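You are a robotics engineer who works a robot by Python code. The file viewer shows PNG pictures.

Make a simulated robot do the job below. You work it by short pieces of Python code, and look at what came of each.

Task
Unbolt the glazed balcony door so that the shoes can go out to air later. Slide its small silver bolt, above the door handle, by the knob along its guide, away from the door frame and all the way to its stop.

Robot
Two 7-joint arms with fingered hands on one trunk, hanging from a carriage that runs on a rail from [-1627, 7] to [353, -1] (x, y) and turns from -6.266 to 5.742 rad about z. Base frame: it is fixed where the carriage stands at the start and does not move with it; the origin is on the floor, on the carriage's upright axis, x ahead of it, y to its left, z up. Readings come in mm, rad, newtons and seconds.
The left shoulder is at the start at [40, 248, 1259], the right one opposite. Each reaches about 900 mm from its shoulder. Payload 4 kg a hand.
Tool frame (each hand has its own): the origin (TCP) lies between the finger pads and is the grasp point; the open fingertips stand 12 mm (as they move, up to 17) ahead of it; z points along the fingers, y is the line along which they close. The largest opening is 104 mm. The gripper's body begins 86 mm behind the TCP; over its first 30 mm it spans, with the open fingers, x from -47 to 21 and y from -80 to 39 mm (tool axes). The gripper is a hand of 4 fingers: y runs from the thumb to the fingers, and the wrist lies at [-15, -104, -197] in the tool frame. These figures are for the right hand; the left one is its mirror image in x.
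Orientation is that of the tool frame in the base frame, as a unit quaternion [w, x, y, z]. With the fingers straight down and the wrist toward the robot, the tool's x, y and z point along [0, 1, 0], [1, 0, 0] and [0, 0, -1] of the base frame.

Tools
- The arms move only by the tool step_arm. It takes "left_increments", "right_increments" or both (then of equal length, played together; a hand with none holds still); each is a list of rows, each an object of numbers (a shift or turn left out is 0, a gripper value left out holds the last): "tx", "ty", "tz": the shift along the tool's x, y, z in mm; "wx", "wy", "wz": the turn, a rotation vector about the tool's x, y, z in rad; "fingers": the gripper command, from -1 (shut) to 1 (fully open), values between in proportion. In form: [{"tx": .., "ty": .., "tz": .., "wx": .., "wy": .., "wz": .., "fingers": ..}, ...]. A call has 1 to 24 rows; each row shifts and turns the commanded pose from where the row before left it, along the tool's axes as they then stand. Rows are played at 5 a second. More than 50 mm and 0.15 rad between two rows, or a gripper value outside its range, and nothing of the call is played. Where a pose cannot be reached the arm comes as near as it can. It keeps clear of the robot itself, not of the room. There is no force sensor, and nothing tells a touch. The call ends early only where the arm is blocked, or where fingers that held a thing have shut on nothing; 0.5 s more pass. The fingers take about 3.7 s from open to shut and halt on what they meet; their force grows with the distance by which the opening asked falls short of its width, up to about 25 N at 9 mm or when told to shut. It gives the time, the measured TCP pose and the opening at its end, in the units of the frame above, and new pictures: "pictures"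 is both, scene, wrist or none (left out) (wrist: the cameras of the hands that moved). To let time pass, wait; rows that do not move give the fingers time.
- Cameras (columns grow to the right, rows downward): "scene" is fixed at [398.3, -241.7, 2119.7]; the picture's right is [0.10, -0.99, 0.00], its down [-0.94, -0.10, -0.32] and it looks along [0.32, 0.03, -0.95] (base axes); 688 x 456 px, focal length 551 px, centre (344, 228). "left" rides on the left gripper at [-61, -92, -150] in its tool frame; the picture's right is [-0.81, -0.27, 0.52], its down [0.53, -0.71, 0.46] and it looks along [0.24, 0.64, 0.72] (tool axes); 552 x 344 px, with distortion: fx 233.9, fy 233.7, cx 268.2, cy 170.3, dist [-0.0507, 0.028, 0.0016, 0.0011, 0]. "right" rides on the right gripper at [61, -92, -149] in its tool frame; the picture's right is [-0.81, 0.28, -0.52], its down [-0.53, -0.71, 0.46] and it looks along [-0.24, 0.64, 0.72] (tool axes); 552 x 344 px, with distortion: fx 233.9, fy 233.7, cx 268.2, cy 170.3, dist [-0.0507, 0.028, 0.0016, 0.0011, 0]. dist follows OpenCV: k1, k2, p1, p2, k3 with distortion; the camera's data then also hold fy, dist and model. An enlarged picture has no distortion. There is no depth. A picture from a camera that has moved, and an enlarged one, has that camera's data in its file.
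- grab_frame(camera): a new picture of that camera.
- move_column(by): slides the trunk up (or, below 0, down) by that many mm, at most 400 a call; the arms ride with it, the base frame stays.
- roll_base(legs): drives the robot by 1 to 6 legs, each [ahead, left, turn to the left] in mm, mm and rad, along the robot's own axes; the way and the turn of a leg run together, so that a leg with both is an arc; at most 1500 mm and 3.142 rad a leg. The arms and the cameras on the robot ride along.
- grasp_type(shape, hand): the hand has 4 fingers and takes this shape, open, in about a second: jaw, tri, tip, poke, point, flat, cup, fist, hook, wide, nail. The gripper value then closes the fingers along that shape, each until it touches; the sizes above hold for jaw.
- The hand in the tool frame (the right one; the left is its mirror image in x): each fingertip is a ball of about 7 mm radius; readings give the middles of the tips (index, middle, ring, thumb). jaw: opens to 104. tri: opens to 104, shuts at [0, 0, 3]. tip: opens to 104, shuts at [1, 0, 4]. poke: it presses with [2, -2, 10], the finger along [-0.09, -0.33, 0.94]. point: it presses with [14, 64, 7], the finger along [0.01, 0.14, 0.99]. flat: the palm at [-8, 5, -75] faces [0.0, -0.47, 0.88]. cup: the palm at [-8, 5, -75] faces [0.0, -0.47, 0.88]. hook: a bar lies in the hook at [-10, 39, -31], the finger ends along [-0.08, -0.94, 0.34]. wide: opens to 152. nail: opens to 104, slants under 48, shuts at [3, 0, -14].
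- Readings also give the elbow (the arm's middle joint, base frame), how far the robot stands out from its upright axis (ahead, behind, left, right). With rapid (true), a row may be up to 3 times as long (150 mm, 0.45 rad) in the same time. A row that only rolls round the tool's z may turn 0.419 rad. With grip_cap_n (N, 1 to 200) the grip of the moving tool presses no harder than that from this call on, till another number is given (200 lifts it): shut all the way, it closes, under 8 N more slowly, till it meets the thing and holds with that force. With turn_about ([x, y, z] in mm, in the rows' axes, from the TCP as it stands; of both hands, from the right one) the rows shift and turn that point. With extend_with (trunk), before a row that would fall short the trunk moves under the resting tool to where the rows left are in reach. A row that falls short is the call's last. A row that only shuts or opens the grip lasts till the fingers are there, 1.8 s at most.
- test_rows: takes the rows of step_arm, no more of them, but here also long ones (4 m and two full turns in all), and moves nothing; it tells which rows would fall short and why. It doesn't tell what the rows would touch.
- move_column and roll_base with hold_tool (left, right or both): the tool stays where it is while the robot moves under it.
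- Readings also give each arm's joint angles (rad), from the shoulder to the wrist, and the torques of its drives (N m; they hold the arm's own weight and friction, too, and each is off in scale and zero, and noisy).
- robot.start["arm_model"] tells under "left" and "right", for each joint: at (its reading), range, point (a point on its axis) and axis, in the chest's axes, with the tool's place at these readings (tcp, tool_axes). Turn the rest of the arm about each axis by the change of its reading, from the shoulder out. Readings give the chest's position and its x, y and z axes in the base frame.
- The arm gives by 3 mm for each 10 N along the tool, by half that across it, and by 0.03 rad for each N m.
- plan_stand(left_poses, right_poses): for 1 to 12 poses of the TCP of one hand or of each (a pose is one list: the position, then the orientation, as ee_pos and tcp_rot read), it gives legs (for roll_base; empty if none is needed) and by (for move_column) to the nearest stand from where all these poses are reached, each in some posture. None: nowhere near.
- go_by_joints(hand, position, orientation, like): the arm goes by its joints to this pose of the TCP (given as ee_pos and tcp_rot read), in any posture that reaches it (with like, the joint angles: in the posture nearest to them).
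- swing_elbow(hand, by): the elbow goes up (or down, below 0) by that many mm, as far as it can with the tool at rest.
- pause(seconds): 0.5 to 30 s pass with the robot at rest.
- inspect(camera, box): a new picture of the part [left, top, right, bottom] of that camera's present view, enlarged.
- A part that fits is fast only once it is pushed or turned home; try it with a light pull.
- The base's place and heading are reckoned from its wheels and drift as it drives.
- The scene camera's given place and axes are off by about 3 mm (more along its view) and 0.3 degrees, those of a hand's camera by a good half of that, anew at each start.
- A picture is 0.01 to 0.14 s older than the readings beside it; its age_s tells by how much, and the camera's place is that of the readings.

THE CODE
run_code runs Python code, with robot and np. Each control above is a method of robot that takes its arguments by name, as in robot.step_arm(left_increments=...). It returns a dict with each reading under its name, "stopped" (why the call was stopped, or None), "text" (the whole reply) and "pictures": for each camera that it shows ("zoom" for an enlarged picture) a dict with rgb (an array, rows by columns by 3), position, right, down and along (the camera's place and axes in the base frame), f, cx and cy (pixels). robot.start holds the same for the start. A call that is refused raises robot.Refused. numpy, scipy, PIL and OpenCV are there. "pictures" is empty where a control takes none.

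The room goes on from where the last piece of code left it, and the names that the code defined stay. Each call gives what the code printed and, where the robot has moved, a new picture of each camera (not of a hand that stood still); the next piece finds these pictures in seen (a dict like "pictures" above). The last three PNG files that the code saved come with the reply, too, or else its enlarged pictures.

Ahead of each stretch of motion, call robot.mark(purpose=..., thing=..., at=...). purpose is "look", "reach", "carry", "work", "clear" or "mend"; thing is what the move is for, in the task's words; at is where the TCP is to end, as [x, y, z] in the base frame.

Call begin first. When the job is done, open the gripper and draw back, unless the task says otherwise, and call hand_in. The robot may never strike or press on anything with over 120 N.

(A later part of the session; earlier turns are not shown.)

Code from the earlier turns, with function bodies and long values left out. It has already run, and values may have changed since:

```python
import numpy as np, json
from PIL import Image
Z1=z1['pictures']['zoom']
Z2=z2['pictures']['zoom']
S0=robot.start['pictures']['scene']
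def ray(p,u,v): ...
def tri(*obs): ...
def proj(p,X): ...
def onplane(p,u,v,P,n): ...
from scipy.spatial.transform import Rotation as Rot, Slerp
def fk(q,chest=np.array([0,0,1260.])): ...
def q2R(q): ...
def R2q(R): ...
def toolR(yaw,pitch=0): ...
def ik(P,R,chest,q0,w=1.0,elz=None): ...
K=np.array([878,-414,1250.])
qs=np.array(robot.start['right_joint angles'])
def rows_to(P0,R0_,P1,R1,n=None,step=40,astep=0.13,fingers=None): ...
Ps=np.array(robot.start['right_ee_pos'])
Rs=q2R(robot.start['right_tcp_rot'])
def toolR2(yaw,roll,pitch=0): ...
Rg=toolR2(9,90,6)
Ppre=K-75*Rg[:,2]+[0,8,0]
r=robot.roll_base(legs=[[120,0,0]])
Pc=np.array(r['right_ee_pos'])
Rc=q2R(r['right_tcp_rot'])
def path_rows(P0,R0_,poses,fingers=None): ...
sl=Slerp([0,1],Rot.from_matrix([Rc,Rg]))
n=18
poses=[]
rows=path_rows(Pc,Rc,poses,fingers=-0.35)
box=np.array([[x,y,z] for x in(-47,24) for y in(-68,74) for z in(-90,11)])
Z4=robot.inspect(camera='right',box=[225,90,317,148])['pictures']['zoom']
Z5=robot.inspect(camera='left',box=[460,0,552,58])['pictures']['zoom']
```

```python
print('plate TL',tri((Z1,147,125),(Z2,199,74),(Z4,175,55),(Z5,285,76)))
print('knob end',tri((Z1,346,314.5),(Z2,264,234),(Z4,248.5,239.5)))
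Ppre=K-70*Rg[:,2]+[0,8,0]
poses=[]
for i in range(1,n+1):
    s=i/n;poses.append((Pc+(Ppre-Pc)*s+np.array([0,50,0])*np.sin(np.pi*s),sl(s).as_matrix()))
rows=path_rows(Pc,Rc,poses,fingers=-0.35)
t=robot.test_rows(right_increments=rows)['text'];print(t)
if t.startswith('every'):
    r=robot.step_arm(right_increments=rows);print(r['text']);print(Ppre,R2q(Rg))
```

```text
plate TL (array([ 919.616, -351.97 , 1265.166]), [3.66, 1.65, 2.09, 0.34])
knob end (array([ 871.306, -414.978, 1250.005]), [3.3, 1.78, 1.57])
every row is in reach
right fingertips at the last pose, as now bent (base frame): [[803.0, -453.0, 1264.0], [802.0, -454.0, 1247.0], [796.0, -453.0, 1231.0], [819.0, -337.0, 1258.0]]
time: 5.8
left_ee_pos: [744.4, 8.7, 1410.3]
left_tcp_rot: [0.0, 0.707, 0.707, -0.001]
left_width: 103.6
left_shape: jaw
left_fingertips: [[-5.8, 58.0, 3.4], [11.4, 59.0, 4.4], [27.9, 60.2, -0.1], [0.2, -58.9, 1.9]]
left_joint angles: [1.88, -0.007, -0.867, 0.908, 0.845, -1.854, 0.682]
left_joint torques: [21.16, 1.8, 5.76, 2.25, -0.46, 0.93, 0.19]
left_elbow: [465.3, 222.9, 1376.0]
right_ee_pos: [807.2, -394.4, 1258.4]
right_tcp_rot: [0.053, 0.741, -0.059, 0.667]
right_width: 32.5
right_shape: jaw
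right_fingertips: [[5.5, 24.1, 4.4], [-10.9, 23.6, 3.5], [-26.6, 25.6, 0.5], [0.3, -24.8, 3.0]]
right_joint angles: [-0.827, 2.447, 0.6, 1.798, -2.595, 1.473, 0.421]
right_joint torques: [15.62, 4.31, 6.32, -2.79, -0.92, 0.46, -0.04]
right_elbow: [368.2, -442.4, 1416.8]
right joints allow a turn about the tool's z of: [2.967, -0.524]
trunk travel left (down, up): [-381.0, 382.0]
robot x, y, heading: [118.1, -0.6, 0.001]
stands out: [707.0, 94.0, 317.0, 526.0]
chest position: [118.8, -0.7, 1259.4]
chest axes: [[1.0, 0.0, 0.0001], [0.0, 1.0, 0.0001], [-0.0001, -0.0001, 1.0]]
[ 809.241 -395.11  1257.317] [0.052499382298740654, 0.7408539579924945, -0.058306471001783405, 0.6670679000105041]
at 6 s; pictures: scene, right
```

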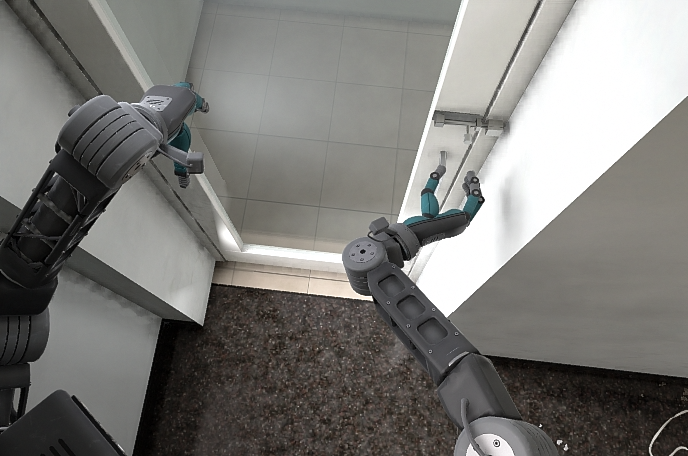

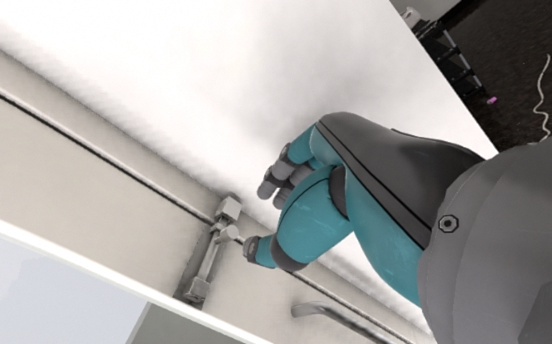

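```python
R2=seen['right'];S2=seen['scene']
Z6=robot.inspect(camera='right',box=[130,180,350,317])['pictures']['zoom']
Z7=robot.inspect(camera='right',box=[190,180,310,255])['pictures']['zoom']
Z8=robot.inspect(camera='scene',box=[370,105,560,231])['pictures']['zoom']
from PIL import ImageDraw
def show(p,name,pts=(),sc=2):
    im=Image.fromarray(p['rgb']);im=im.resize((im.width*sc,im.height*sc),Image.LANCZOS);d=ImageDraw.Draw(im)
    for X in pts:
        u,v=proj(p,X)*sc;d.line([u-6,v,u+6,v],fill='red');d.line([u,v-6,u,v+6],fill='red')
    im.save(name)
def tips(r):
    return np.array(r['right_ee_pos'])+np.array(r['right_fingertips'])@q2R(r['right_tcp_rot']).T
pts=list(tips(r))+[[871.3,-415,1250]]
show(Z6,'a.png',pts);show(Z7,'b.png',pts);show(Z8,'c.png',pts)
```

```text
at 6 s; pictures: a.png, b.png, c.png
```

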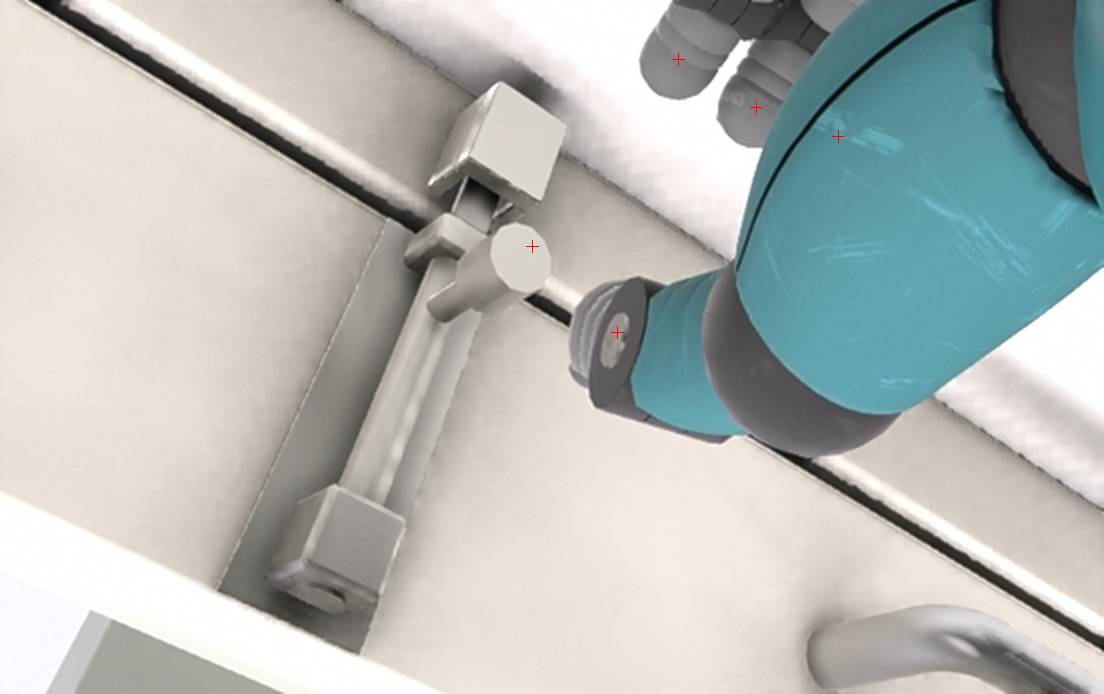

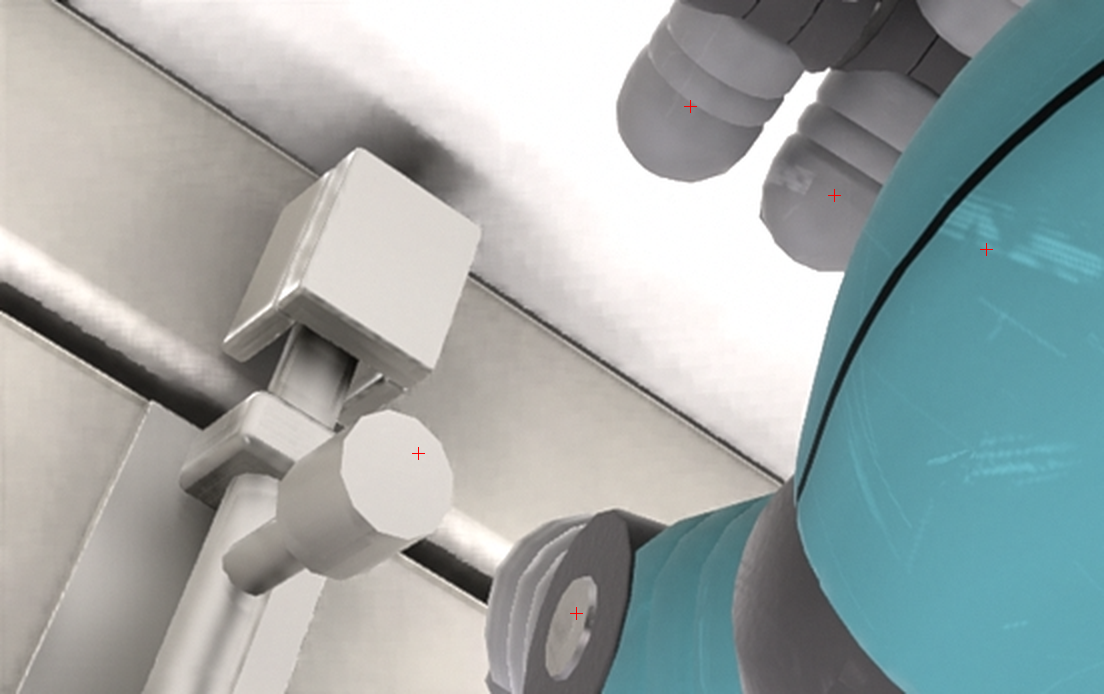

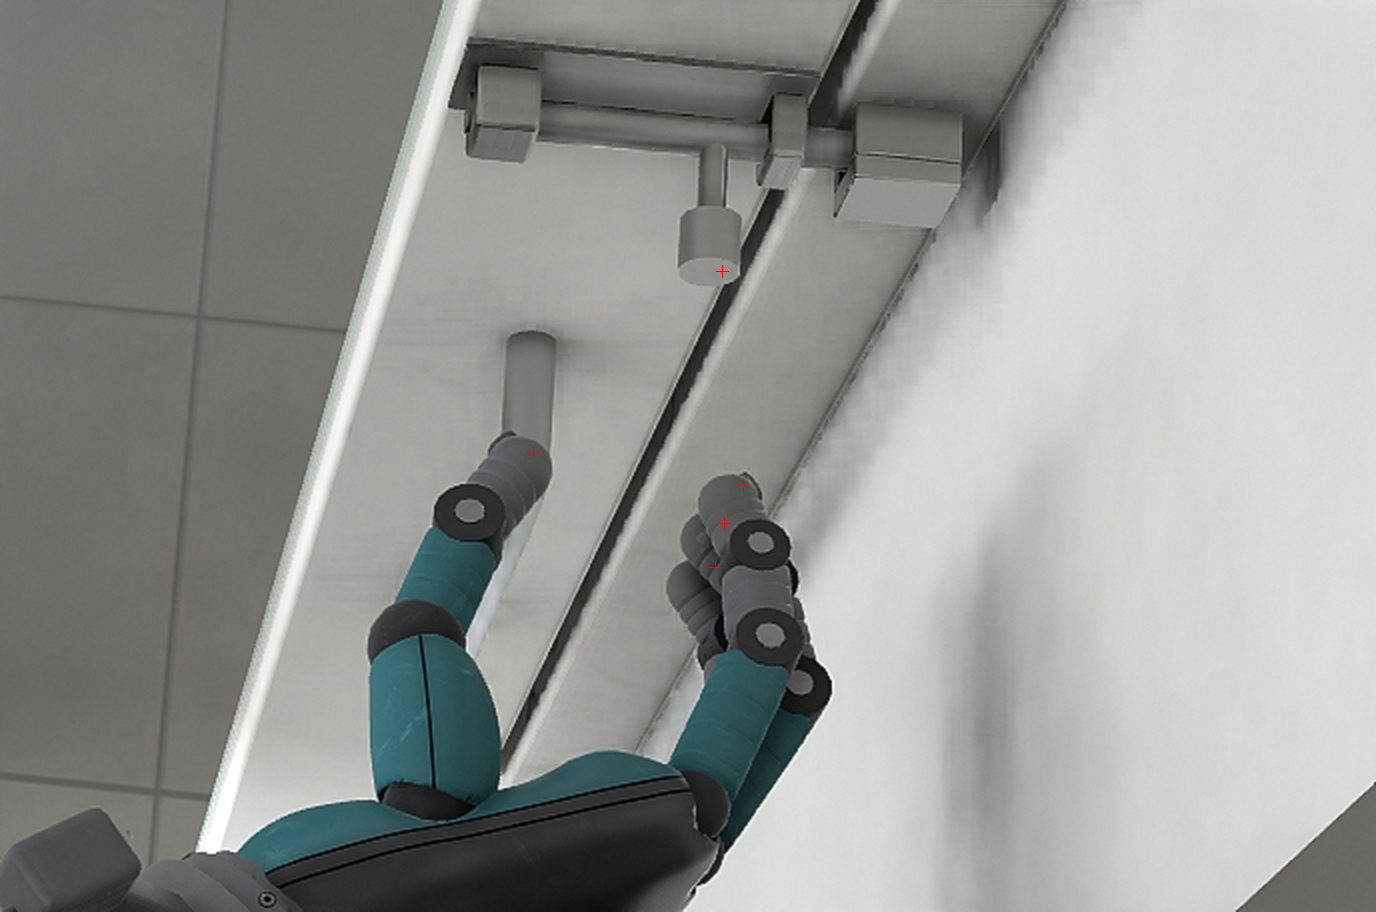

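```python
T=tips(r);print(T)
for X in T:print(proj(Z8,X)*2)
Z9=robot.inspect(camera='scene',box=[410,120,525,196])['pictures']['zoom']
for X in T:print('Z9',proj(Z9,X)*2)
show(Z9,'a.png')
print('knob end, hand only',tri((Z2,264,234),(Z4,248.5,239.5),(Z7,198.5,237.5)))
print('knob end, scene+close',tri((Z1,346,314.5),(Z7,198.5,237.5)))
print('plate TL',tri((Z2,199,74),(Z4,175,55),(Z5,285,76),(Z6,109.5,295)), tri((Z1,147,125),(Z6,109.5,295)))
print('plate TR',tri((Z2,344,187),(Z4,342.5,180),(Z7,75.5,200.5)), tri((Z1,438,153),(Z7,75.5,200.5)))
print('keeper TR',tri((Z2,386,263),(Z4,391,272),(Z7,179.5,74.5)), tri((Z1,554,243),(Z7,179.5,74.5)))
```

```text
[[ 808.28  -418.981 1263.405]
 [ 805.778 -418.071 1247.189]
 [ 800.891 -419.312 1231.89 ]
 [ 814.098 -370.389 1258.388]]
[743.58  485.631]
[724.399 523.117]
[715.203 567.844]
[533.955 452.696]
Z9 [749.881 624.799]
Z9 [718.173 686.768]
Z9 [702.971 760.707]
Z9 [403.347 570.354]
knob end, hand only (array([ 877.31 , -417.038, 1246.998]), [1.02, 1.16, 2.16])
knob end, scene+close (array([ 870.238, -410.94 , 1251.956]), [0.4, 0.4])
plate TL (array([ 920.89 , -352.753, 1264.803]), [0.88, 1.26, 1.05, 2.36]) (array([ 918.053, -348.813, 1266.527]), [0.73, 0.73])
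plate TR (array([ 924.365, -439.027, 1263.341]), [0.91, 1.41, 2.22]) (array([ 917.789, -433.244, 1266.855]), [0.34, 0.34])
keeper TR (array([ 901.506, -475.04 , 1257.957]), [0.13, 2.31, 2.29]) (array([ 895.139, -468.471, 1261.585]), [0.99, 0.99])
at 6 s; pictures: a.png
```

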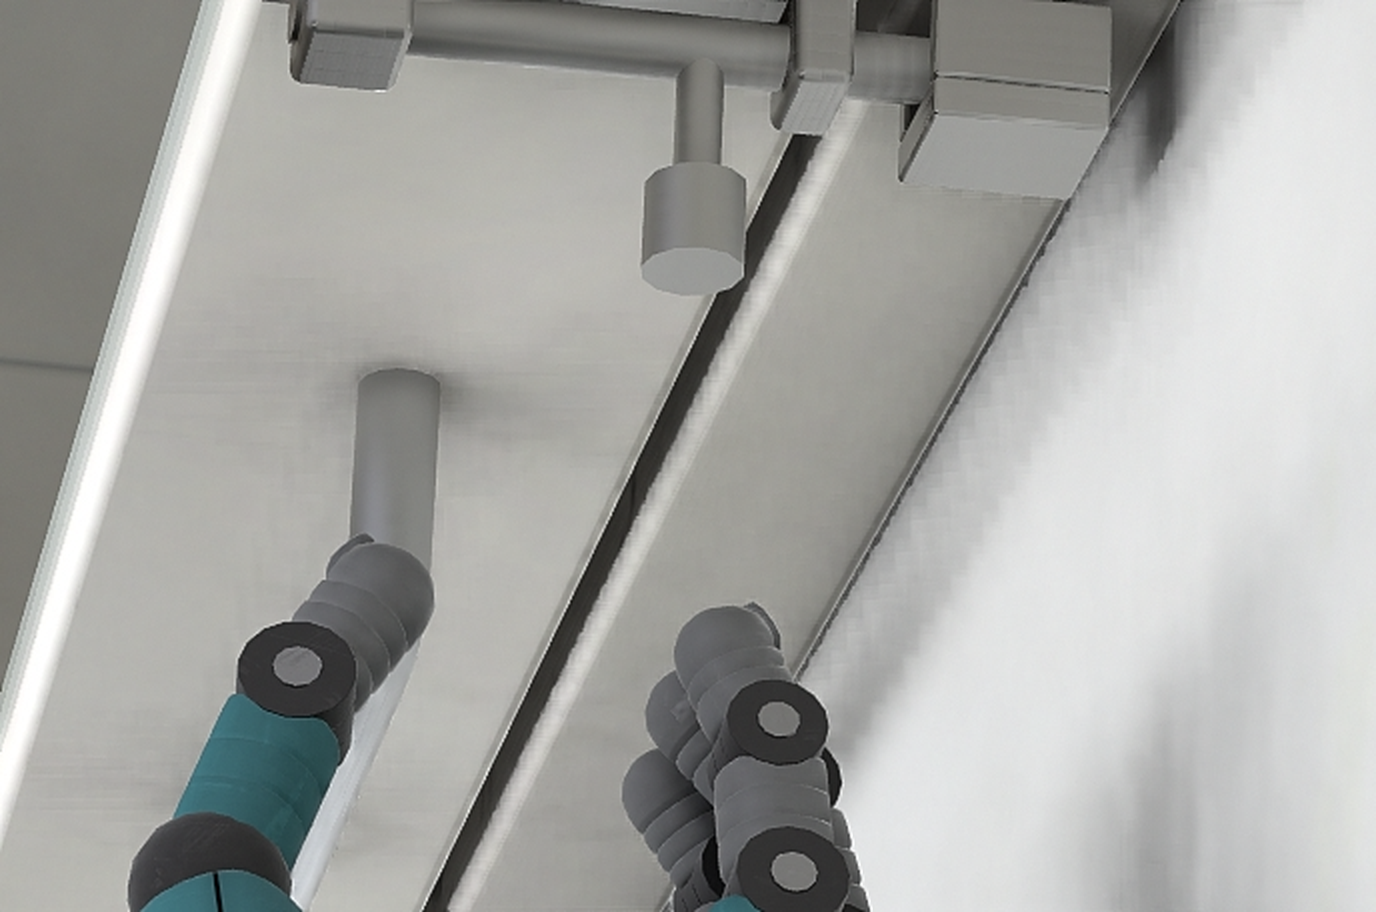

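```python
def corr(Z):
    Z=dict(Z);s=Z['f']/3294.5;Z['cx']-=12*s;Z['cy']+=14*s;return Z
Z1c=corr(Z1)
KE,e=tri((Z1c,346,314.5),(Z7,198.5,237.5));print('knob end',KE,e)
A,e=tri((Z1c,147,125),(Z6,109.5,295));print('plate TL',A,e)
B,e=tri((Z1c,438,153),(Z7,75.5,200.5));print('plate TR',B,e,(A-B)/np.linalg.norm(A-B))
print('keeper TR',tri((Z1c,554,243),(Z7,179.5,74.5)))
up=np.array([0,0,1.])
for nm,a in [('knob L end',(320,314)),('knob R end',(372,316)),('knob L back',(322,274)),('knob R back',(373,276)),('stem L root',(338,214)),('stem R root',(362,216)),('rod at L guide',(205,190)),('rod at R guide',(394,208)),('rod tail',(145,184)),('rod at keeper',(462,214))]:
    print(nm,onplane(Z1c,*a,KE,up))
print('edge',onplane(Z1c,147,125,A,up),onplane(Z1c,438,153,A,up))
Z8c=corr(Z8);print('knuckle',onplane(Z8c,831/2,685/2,[0,0,1250],up))
```

```text
knob end [ 876.54  -414.977 1249.269] [0.22, 0.22]
plate TL [ 924.636 -351.552 1264.498] [0.11, 0.11]
plate TR [ 923.886 -437.073 1265.106] [0.31, 0.31] [ 0.009  1.    -0.007]
keeper TR (array([ 900.742, -472.685, 1259.875]), [0.52, 0.52])
knob L end [ 875.763 -407.508 1249.269]
knob R end [ 876.687 -422.774 1249.269]
knob L back [ 889.063 -407.659 1249.269]
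knob R back [ 889.958 -422.697 1249.269]
stem L root [ 909.633 -411.742 1249.269]
stem R root [ 909.698 -418.876 1249.269]
rod at L guide [ 913.634 -371.959 1249.269]
rod at R guide [ 913.38  -428.29  1249.269]
rod tail [ 913.811 -354.025 1249.269]
rod at keeper [ 913.45  -448.5   1249.269]
edge [ 924.599 -351.66  1264.498] [ 924.057 -437.452 1264.498]
knuckle [ 770.296 -446.895 1250.   ]
at 6 s; pictures: none, as the robot has not moved
```

```python
ex=np.array([1,0,0.])
for a in [(687,10),(600,167),(530,283),(437,455)]:print(onplane(Z1c,*a,[923.5,0,0],ex))
for a in [(20,10),(150,82),(240,139),(390,241)]:print(onplane(Z7,*a,[923.5,0,0],ex))
S0c=corr(S0)
for a in [(415,283),(412,348)]:print(onplane(S0c,*a,[0,0,0],up))
print(onplane(S0c,687,96,[667,0,0],ex))
Kc=np.array([883.3,-415.1,1249.3])
Rg2=toolR2(11,90,6)
Pg=Kc-Rg2@np.array([-2,0,3.5]);print(Pg)
```

```text
[ 923.5   -484.231 1348.287]
[ 923.5   -484.615 1265.779]
[ 923.5   -483.242 1194.537]
[ 923.5   -484.397 1069.275]
[ 923.5   -478.731 1302.859]
[ 923.5   -482.932 1259.864]
[ 923.5   -483.796 1226.363]
[ 923.5   -482.969 1164.322]
[ 922.544 -476.055    0.   ]
[ 669.757 -480.147    0.   ]
[ 667.    -489.915 1738.581]
[ 880.088 -414.476 1251.655]
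at 6 s; pictures: none, as the robot has not moved
```

```python
Pc=np.array(r['right_ee_pos']);Rc=q2R(r['right_tcp_rot'])
sl=Slerp([0,1],Rot.from_matrix([Rc,Rg2]));d=Pg-Pc
poses=[(Pc+d*np.array([a,b,b]),sl(b).as_matrix()) for a,b in [(0.22,0.42),(0.47,0.82),(0.70,1),(0.88,1),(1,1)]]
rows=path_rows(Pc,Rc,poses)
t=robot.test_rows(right_increments=rows+rows_to(Pg,Rg2,Pg+[0,46,0],Rg2)+rows_to(Pg+[0,46,0],Rg2,Pg+[-100,50,0],Rg2))['text'];print(t)
if t.startswith('every'):
    robot.mark(purpose='reach',thing='knob of the silver bolt',at=[float(v) for v in Pg])
    r=robot.step_arm(right_increments=rows);print(r['text']);print(tips(r))
    Za=robot.inspect(camera='scene',box=[410,100,525,176])['pictures']['zoom']
    Zb=robot.inspect(camera='right',box=[170,140,330,240])['pictures']['zoom']
    show(corr(Za),'a.png',list(tips(r))+[KE]);show(Zb,'b.png',list(tips(r))+[KE])
```

```text
every row is in reach
right fingertips at the last pose, as now bent (base frame): [[781.0, -390.0, 1257.0], [779.0, -390.0, 1240.0], [773.0, -390.0, 1225.0], [788.0, -342.0, 1251.0]]
time: 7.3
left_ee_pos: [744.4, 8.7, 1410.1]
left_tcp_rot: [0.0, 0.706, 0.708, -0.001]
left_width: 103.6
left_shape: jaw
left_fingertips: [[-5.8, 58.0, 3.4], [11.4, 59.0, 4.4], [27.9, 60.2, -0.1], [0.2, -58.9, 1.9]]
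left_joint angles: [1.878, -0.005, -0.869, 0.911, 0.845, -1.854, 0.684]
left_joint torques: [21.5, 0.43, 5.93, 1.95, -0.43, 0.88, 0.19]
left_elbow: [465.3, 222.9, 1376.0]
right_ee_pos: [882.0, -416.6, 1251.1]
right_tcp_rot: [0.064, 0.74, -0.07, 0.666]
right_width: 32.5
right_shape: jaw
right_fingertips: [[5.5, 24.1, 4.4], [-10.9, 23.6, 3.5], [-26.6, 25.6, 0.5], [0.3, -24.8, 3.0]]
right_joint angles: [-1.0, 2.566, 0.649, 1.443, -2.564, 1.326, 0.377]
right_joint torques: [17.73, 4.1, 6.01, -3.82, -0.86, 0.39, -0.13]
right_elbow: [406.9, -412.4, 1389.1]
right joints allow a turn about the tool's z of: [2.793, -0.349]
trunk travel left (down, up): [-381.0, 382.0]
robot x, y, heading: [118.1, -0.6, 0.001]
stands out: [782.0, 94.0, 317.0, 492.0]
chest position: [119.0, -0.8, 1259.6]
chest axes: [[1.0, 0.0, -0.0001], [0.0, 1.0, 0.0], [0.0001, 0.0, 1.0]]
[[ 882.314 -441.194 1256.144]
 [ 879.837 -440.233 1239.928]
 [ 874.909 -441.345 1224.632]
 [ 889.643 -392.815 1251.047]]
at 7 s; pictures: scene, right, a.png, b.png
```

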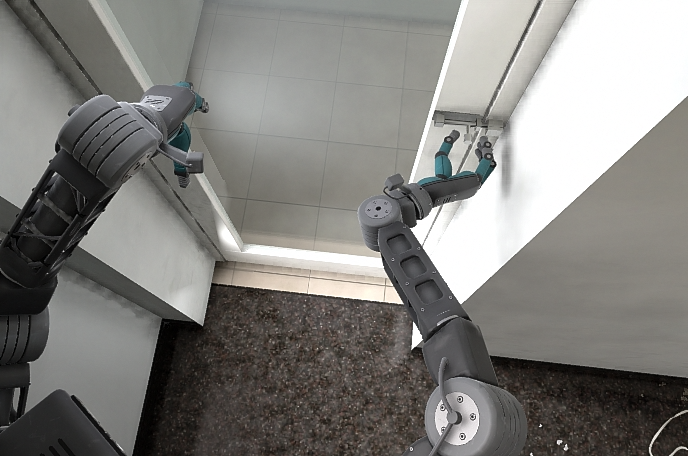

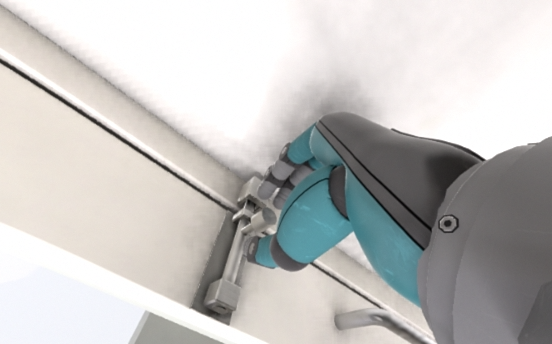

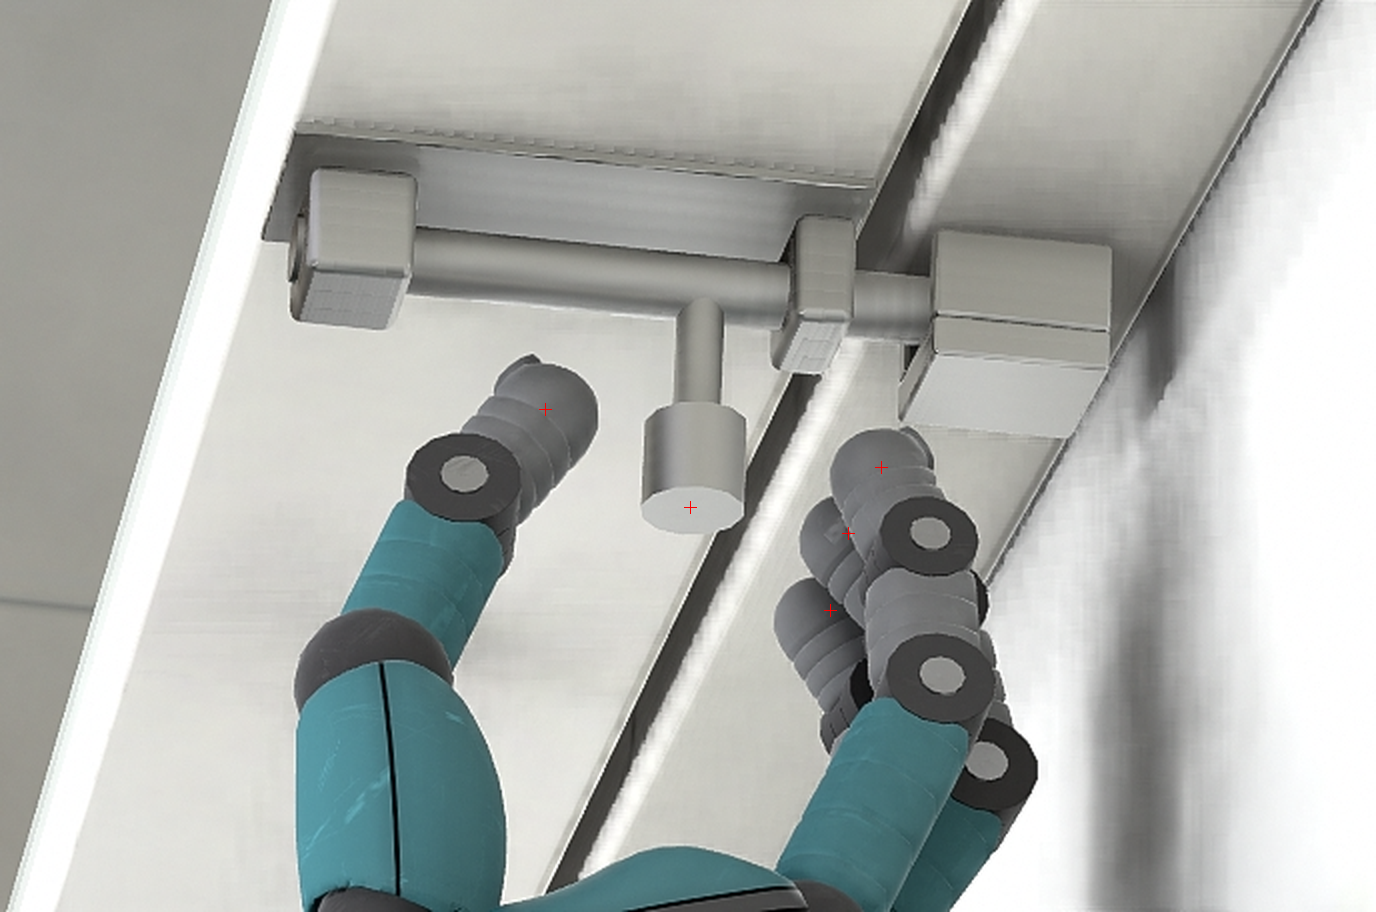

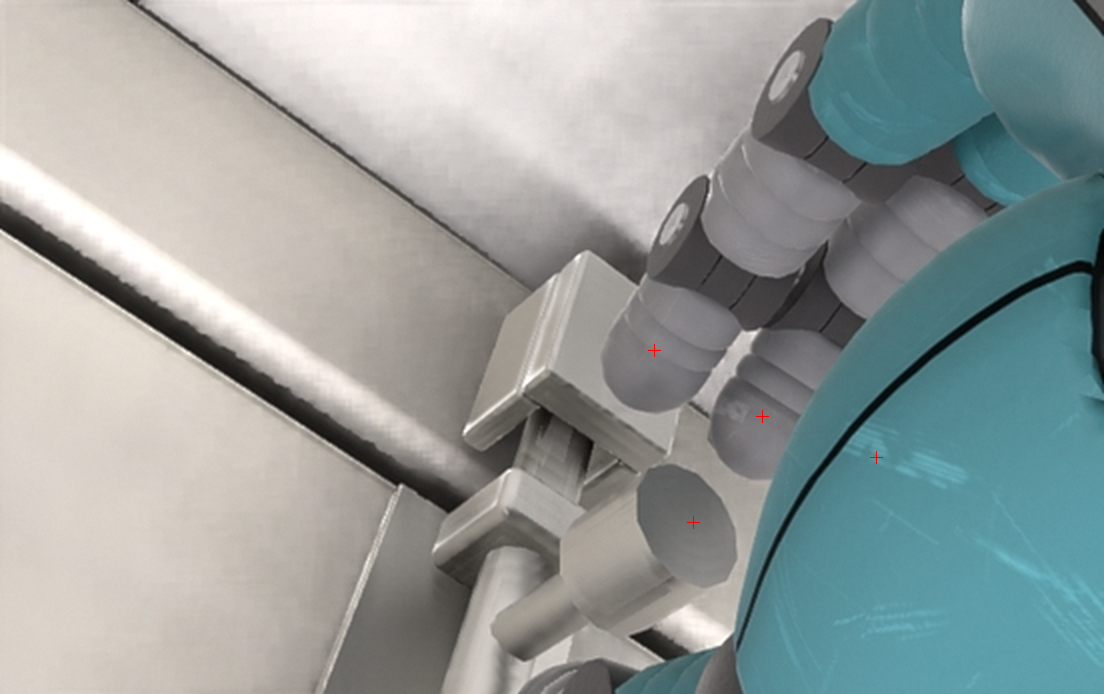

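```python
def wrows(ds,R,fingers=None):
    out=[]
    for dd in ds:
        t=R.T@np.array(dd,float);rr=dict(tx=float(t[0]),ty=float(t[1]),tz=float(t[2]))
        if fingers is not None:rr['fingers']=fingers
        out.append(rr)
    return out
def brief(r):
    print('stopped',r['stopped'])
    for k in ('time','right_ee_pos','right_tcp_rot','right_width','right_fingertips','right_joint angles','right_joint torques','chest position'):print(k,r[k])
    print(tips(r))
def look():
    global Za,Zb
    Za=corr(robot.inspect(camera='scene',box=[400,100,515,176])['pictures']['zoom'])
    Zb=robot.inspect(camera='right',box=[170,160,330,260])['pictures']['zoom']
    show(Za,'a.png');show(Zb,'b.png')
r=robot.step_arm(right_increments=wrows([[-1,2,0.5]],Rg2,-1)+[{'fingers':-1}],grip_cap_n=18)
brief(r);look()
```

```text
stopped None
time 8.3
right_ee_pos [880.2, -414.8, 1251.6]
right_tcp_rot [0.064, 0.74, -0.07, 0.666]
right_width 9.2
right_fingertips [[5.5, 12.0, 6.1], [-10.9, 12.1, 3.8], [-26.5, 12.7, 0.0], [-0.5, -13.6, 3.3]]
right_joint angles [-0.995, 2.564, 0.649, 1.452, -2.562, 1.332, 0.377]
right_joint torques [18.17, 3.89, 5.66, -3.88, -0.93, 0.46, -0.1]
chest position [119.1, -0.7, 1259.6]
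[[ 884.459 -427.831 1256.448]
 [ 880.501 -427.196 1240.38 ]
 [ 875.067 -426.785 1225.265]
 [ 885.939 -402.056 1250.737]]
at 8 s; pictures: scene, right, a.png, b.png
```

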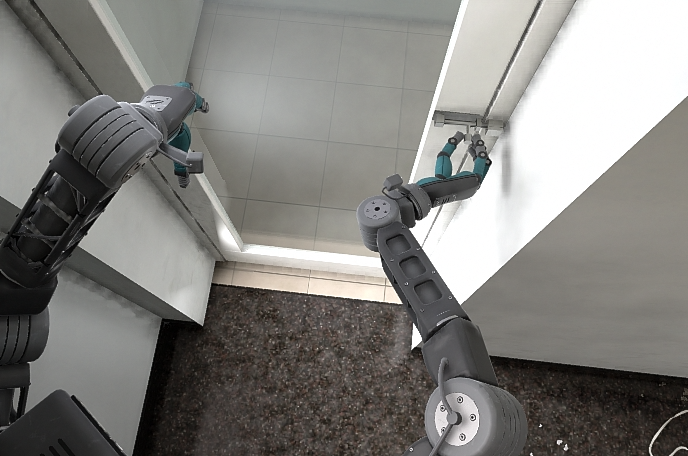

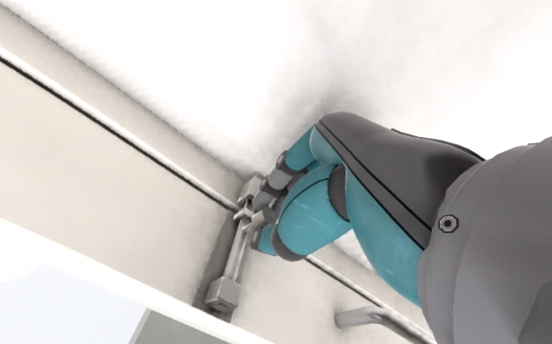

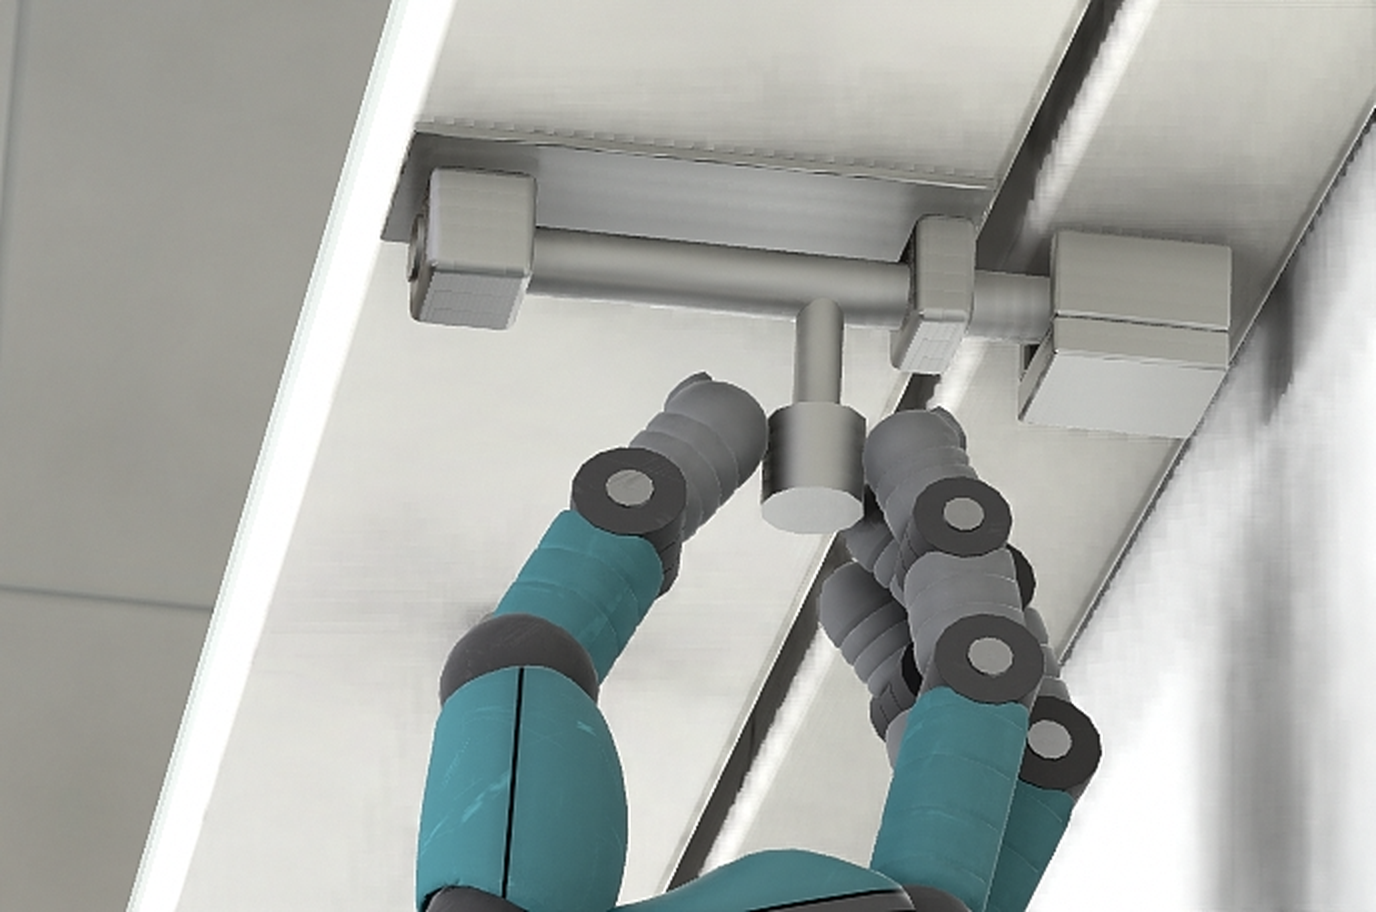

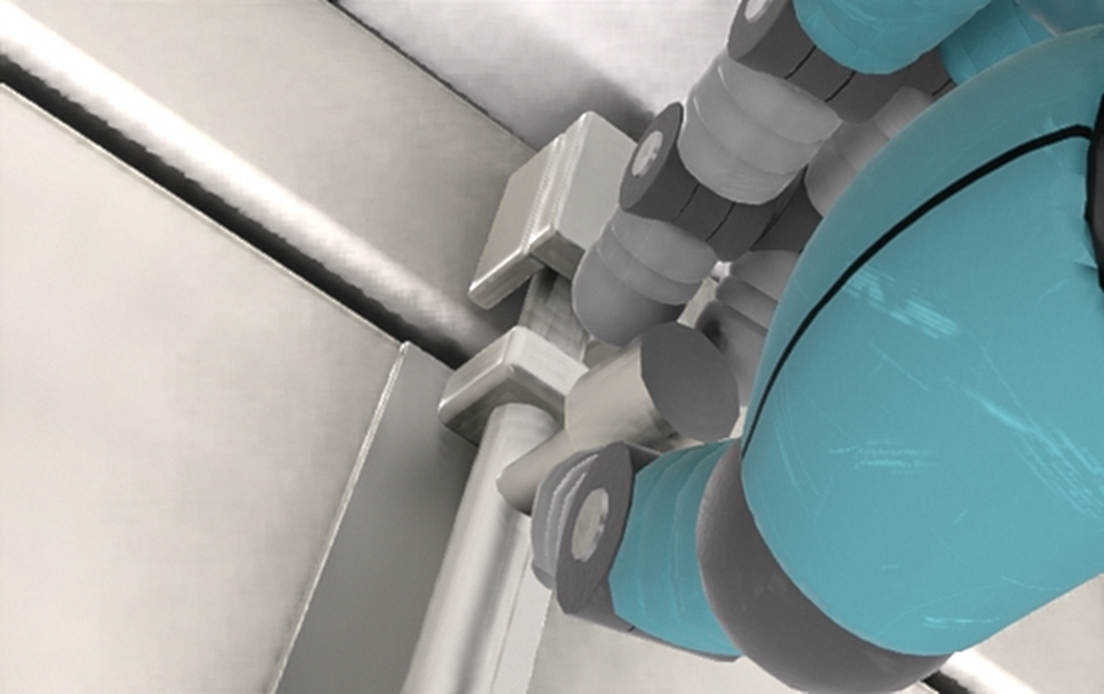

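```python
Pgrip=np.array(r['right_ee_pos']);u=np.array([0.008,1,0])
robot.mark(purpose='work',thing='knob of the silver bolt',at=[float(v) for v in Pgrip+38*u])
r=robot.step_arm(right_increments=wrows([u*s for s in (4,7,7,7,5)],Rg2))
brief(r);look()
```

```text
stopped None
time 9.8
right_ee_pos [881.5, -384.4, 1253.7]
right_tcp_rot [0.064, 0.738, -0.07, 0.668]
right_width 2.6
right_fingertips [[8.1, 2.2, 2.1], [-11.6, 14.9, 6.6], [-27.5, 1.4, 0.0], [-1.1, -5.2, 1.0]]
right_joint angles [-1.07, 2.559, 0.796, 1.452, -2.611, 1.422, 0.316]
right_joint torques [16.59, 3.48, 6.38, -1.71, -0.64, -0.31, -0.2]
chest position [119.8, -0.9, 1258.2]
[[ 883.927 -387.1   1261.554]
 [ 884.003 -400.066 1241.516]
 [ 878.551 -385.285 1226.337]
 [ 883.352 -379.462 1252.501]]
at 10 s; pictures: scene, right, a.png, b.png
```

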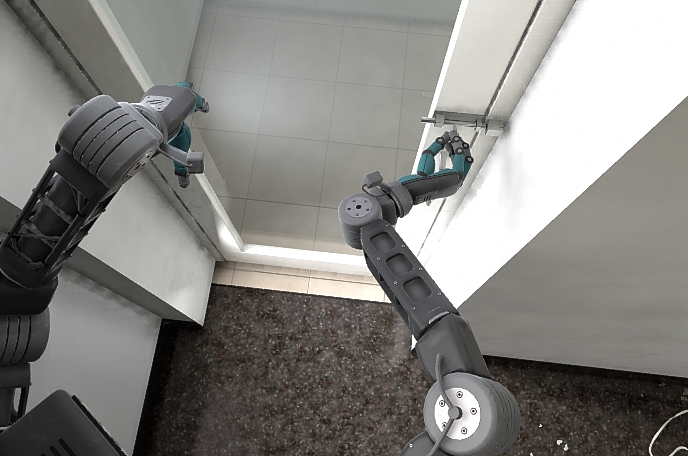

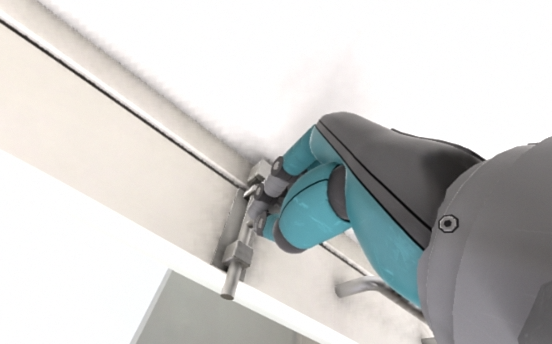

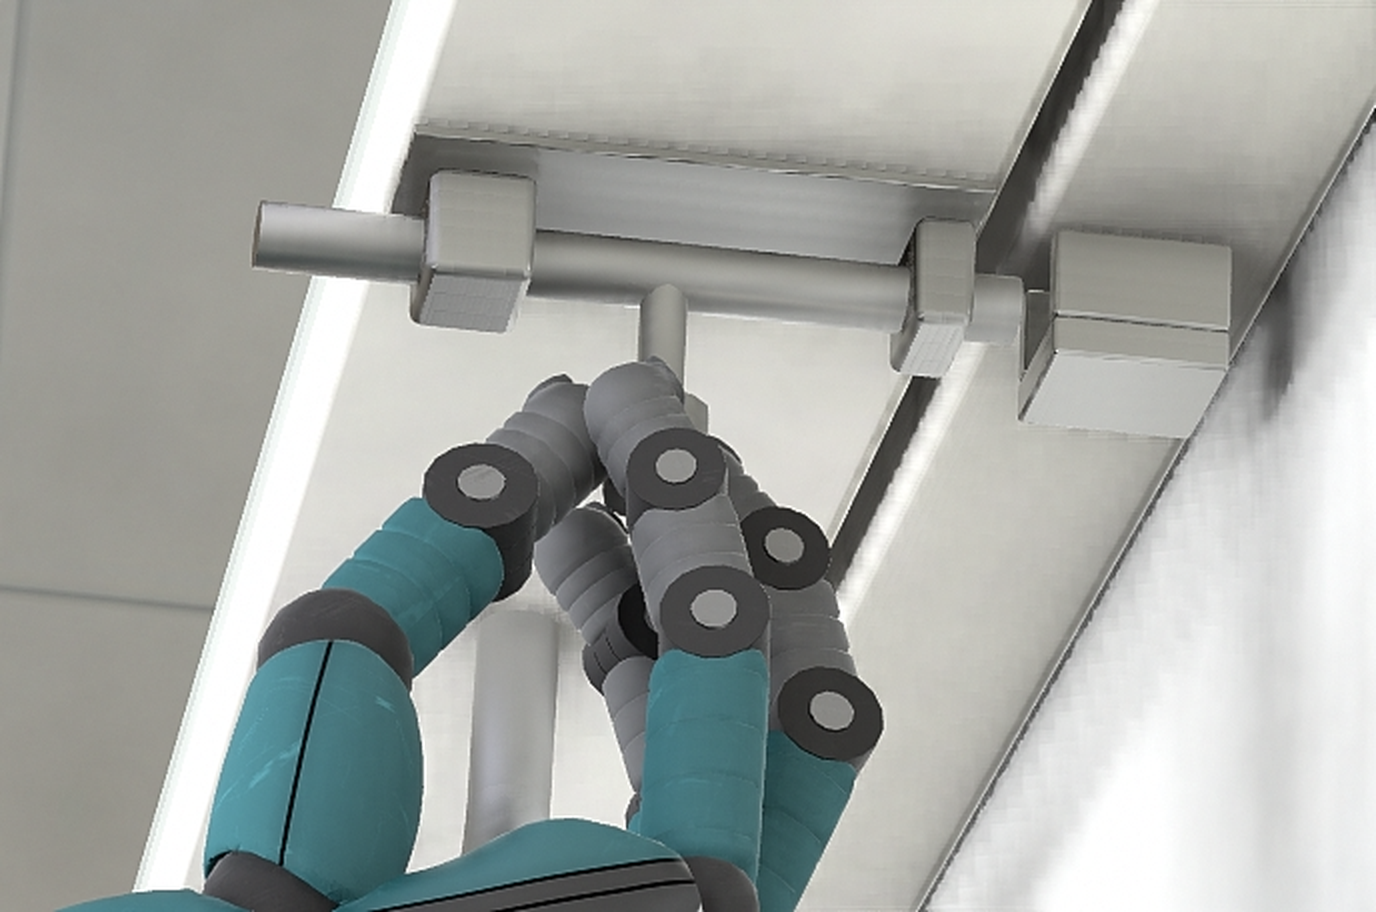

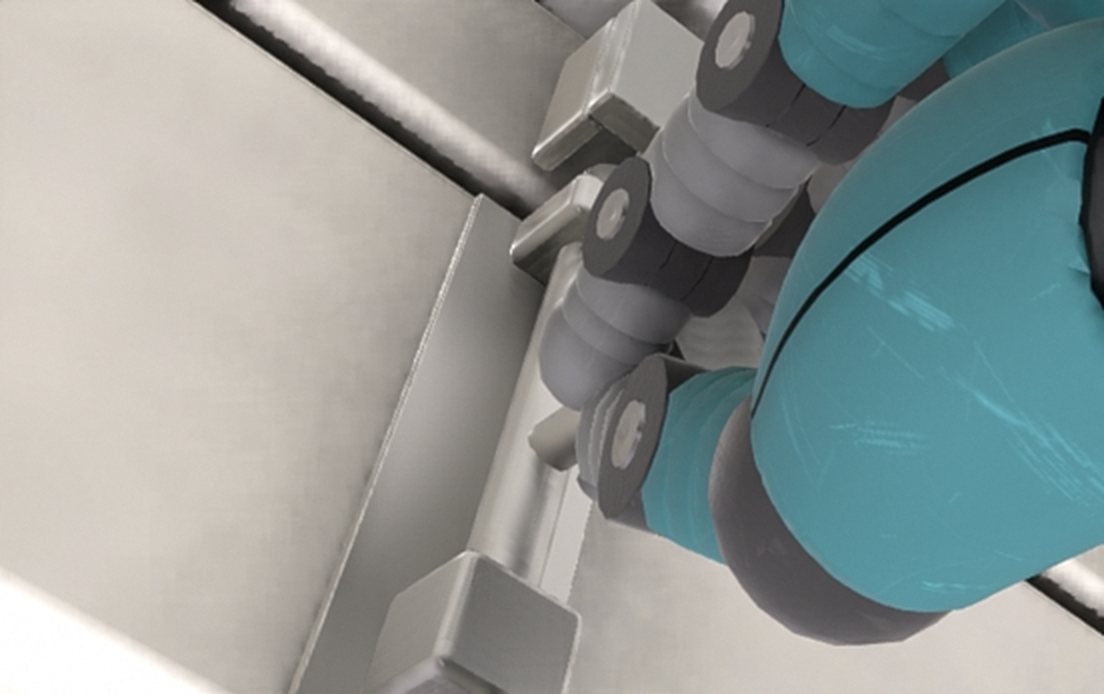

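```python
Zs1=Za
print('tail',onplane(Za,256/2,235/2,KE,up),'tip',onplane(Za,1022/2,312/2,KE,up),'stem',onplane(Za,663/2,300/2,KE,up))
def jac(q):
    p0,R0_,_=fk(q);J=np.zeros((6,7))
    for i in range(7):
        qq=np.array(q,float);qq[i]+=1e-5;p,R,_=fk(qq)
        J[:3,i]=(p-p0)/1e-5/1000;J[3:,i]=Rot.from_matrix(R@R0_.T).as_rotvec()/1e-5
    return J
def regress(q):
    def hs(q):
        p,R,pts=fk(q);return np.array([pts[3][2],pts[5][2],p[2]])/1000*9.81
    h0=hs(q);Y=np.zeros((7,3))
    for i in range(7):
        qq=np.array(q,float);qq[i]+=1e-5;Y[i]=(hs(qq)-h0)/1e-5
    return Y
free=[([0.138,2.19,0.527,1.62,-1.042,1.484,-2.803],[5.92,10.96,5.75,-3.25,-0.22,-0.67,0]),
([-0.827,2.447,0.6,1.798,-2.595,1.473,0.421],[15.62,4.31,6.32,-2.79,-0.92,0.46,-0.04]),
([-1.0,2.566,0.649,1.443,-2.564,1.326,0.377],[17.73,4.1,6.01,-3.82,-0.86,0.39,-0.13]),
([-0.995,2.564,0.649,1.452,-2.562,1.332,0.377],[18.17,3.89,5.66,-3.88,-0.93,0.46,-0.1])]
W=1/np.array([.4,.4,.2,.2,.04,.04,.03])
m=np.linalg.lstsq(np.vstack([regress(q)*W[:,None] for q,t in free]),np.concatenate([np.array(t)*W for q,t in free]),rcond=None)[0];print(m)
res=[np.array(t)-regress(q)@m for q,t in free];print(np.array(res));off=np.mean(res[1:],0)
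def force(r):
    q=r['right_joint angles'];dt=np.array(r['right_joint torques'])-regress(q)@m-off
    J=jac(q)[:3].T;F=np.linalg.lstsq(J*W[:,None],dt*W,rcond=None)[0]
    return F,dt-J@F
print('force by hand',force(r))
```

```text
tail [ 913.669 -331.026 1249.269] tip [ 912.474 -445.282 1249.269] stem [ 908.969 -392.007 1249.269]
[3.217 1.334 0.463]
[[ 0.557  0.197  0.517  0.478 -0.117 -0.205 -0.041]
 [-0.056 -0.389  0.211  0.619 -0.047  0.005 -0.204]
 [-0.637  0.753  0.385  0.144 -0.014 -0.025 -0.294]
 [-0.136  0.518  0.017  0.072 -0.082  0.046 -0.264]]
force by hand (array([ 1.093,  2.021, -2.49 ]), array([ 0.063, -0.734,  0.123,  0.125,  0.   , -0.009,  0.01 ]))
at 10 s; pictures: none, as the robot has not moved
```

```python
robot.mark(purpose='mend',thing='knob of the silver bolt',at=[float(v) for v in r['right_ee_pos']])
r=robot.step_arm(right_increments=[{'fingers':-0.76}])
brief(r);print(force(r));look()
```

```text
stopped None
time 11.2
right_ee_pos [881.6, -381.2, 1252.8]
right_tcp_rot [0.063, 0.738, -0.069, 0.668]
right_width 13.1
right_fingertips [[8.1, 6.3, 1.9], [-11.7, 21.0, 5.5], [-26.3, 6.4, -0.1], [-0.6, -8.1, 0.9]]
right_joint angles [-1.07, 2.56, 0.796, 1.452, -2.611, 1.421, 0.316]
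right_joint torques [15.97, 1.53, 5.12, -3.12, -0.19, 0.53, -0.12]
chest position [120.1, -0.5, 1258.2]
[[ 883.076 -387.885 1260.676]
 [ 881.927 -402.645 1240.629]
 [ 877.743 -387.005 1226.645]
 [ 883.929 -373.398 1252.107]]
(array([-0.751, -1.863, -2.914]), array([-0.245,  0.014,  0.234, -0.114,  0.024, -0.008,  0.049]))
at 11 s; pictures: scene, right, a.png, b.png
```

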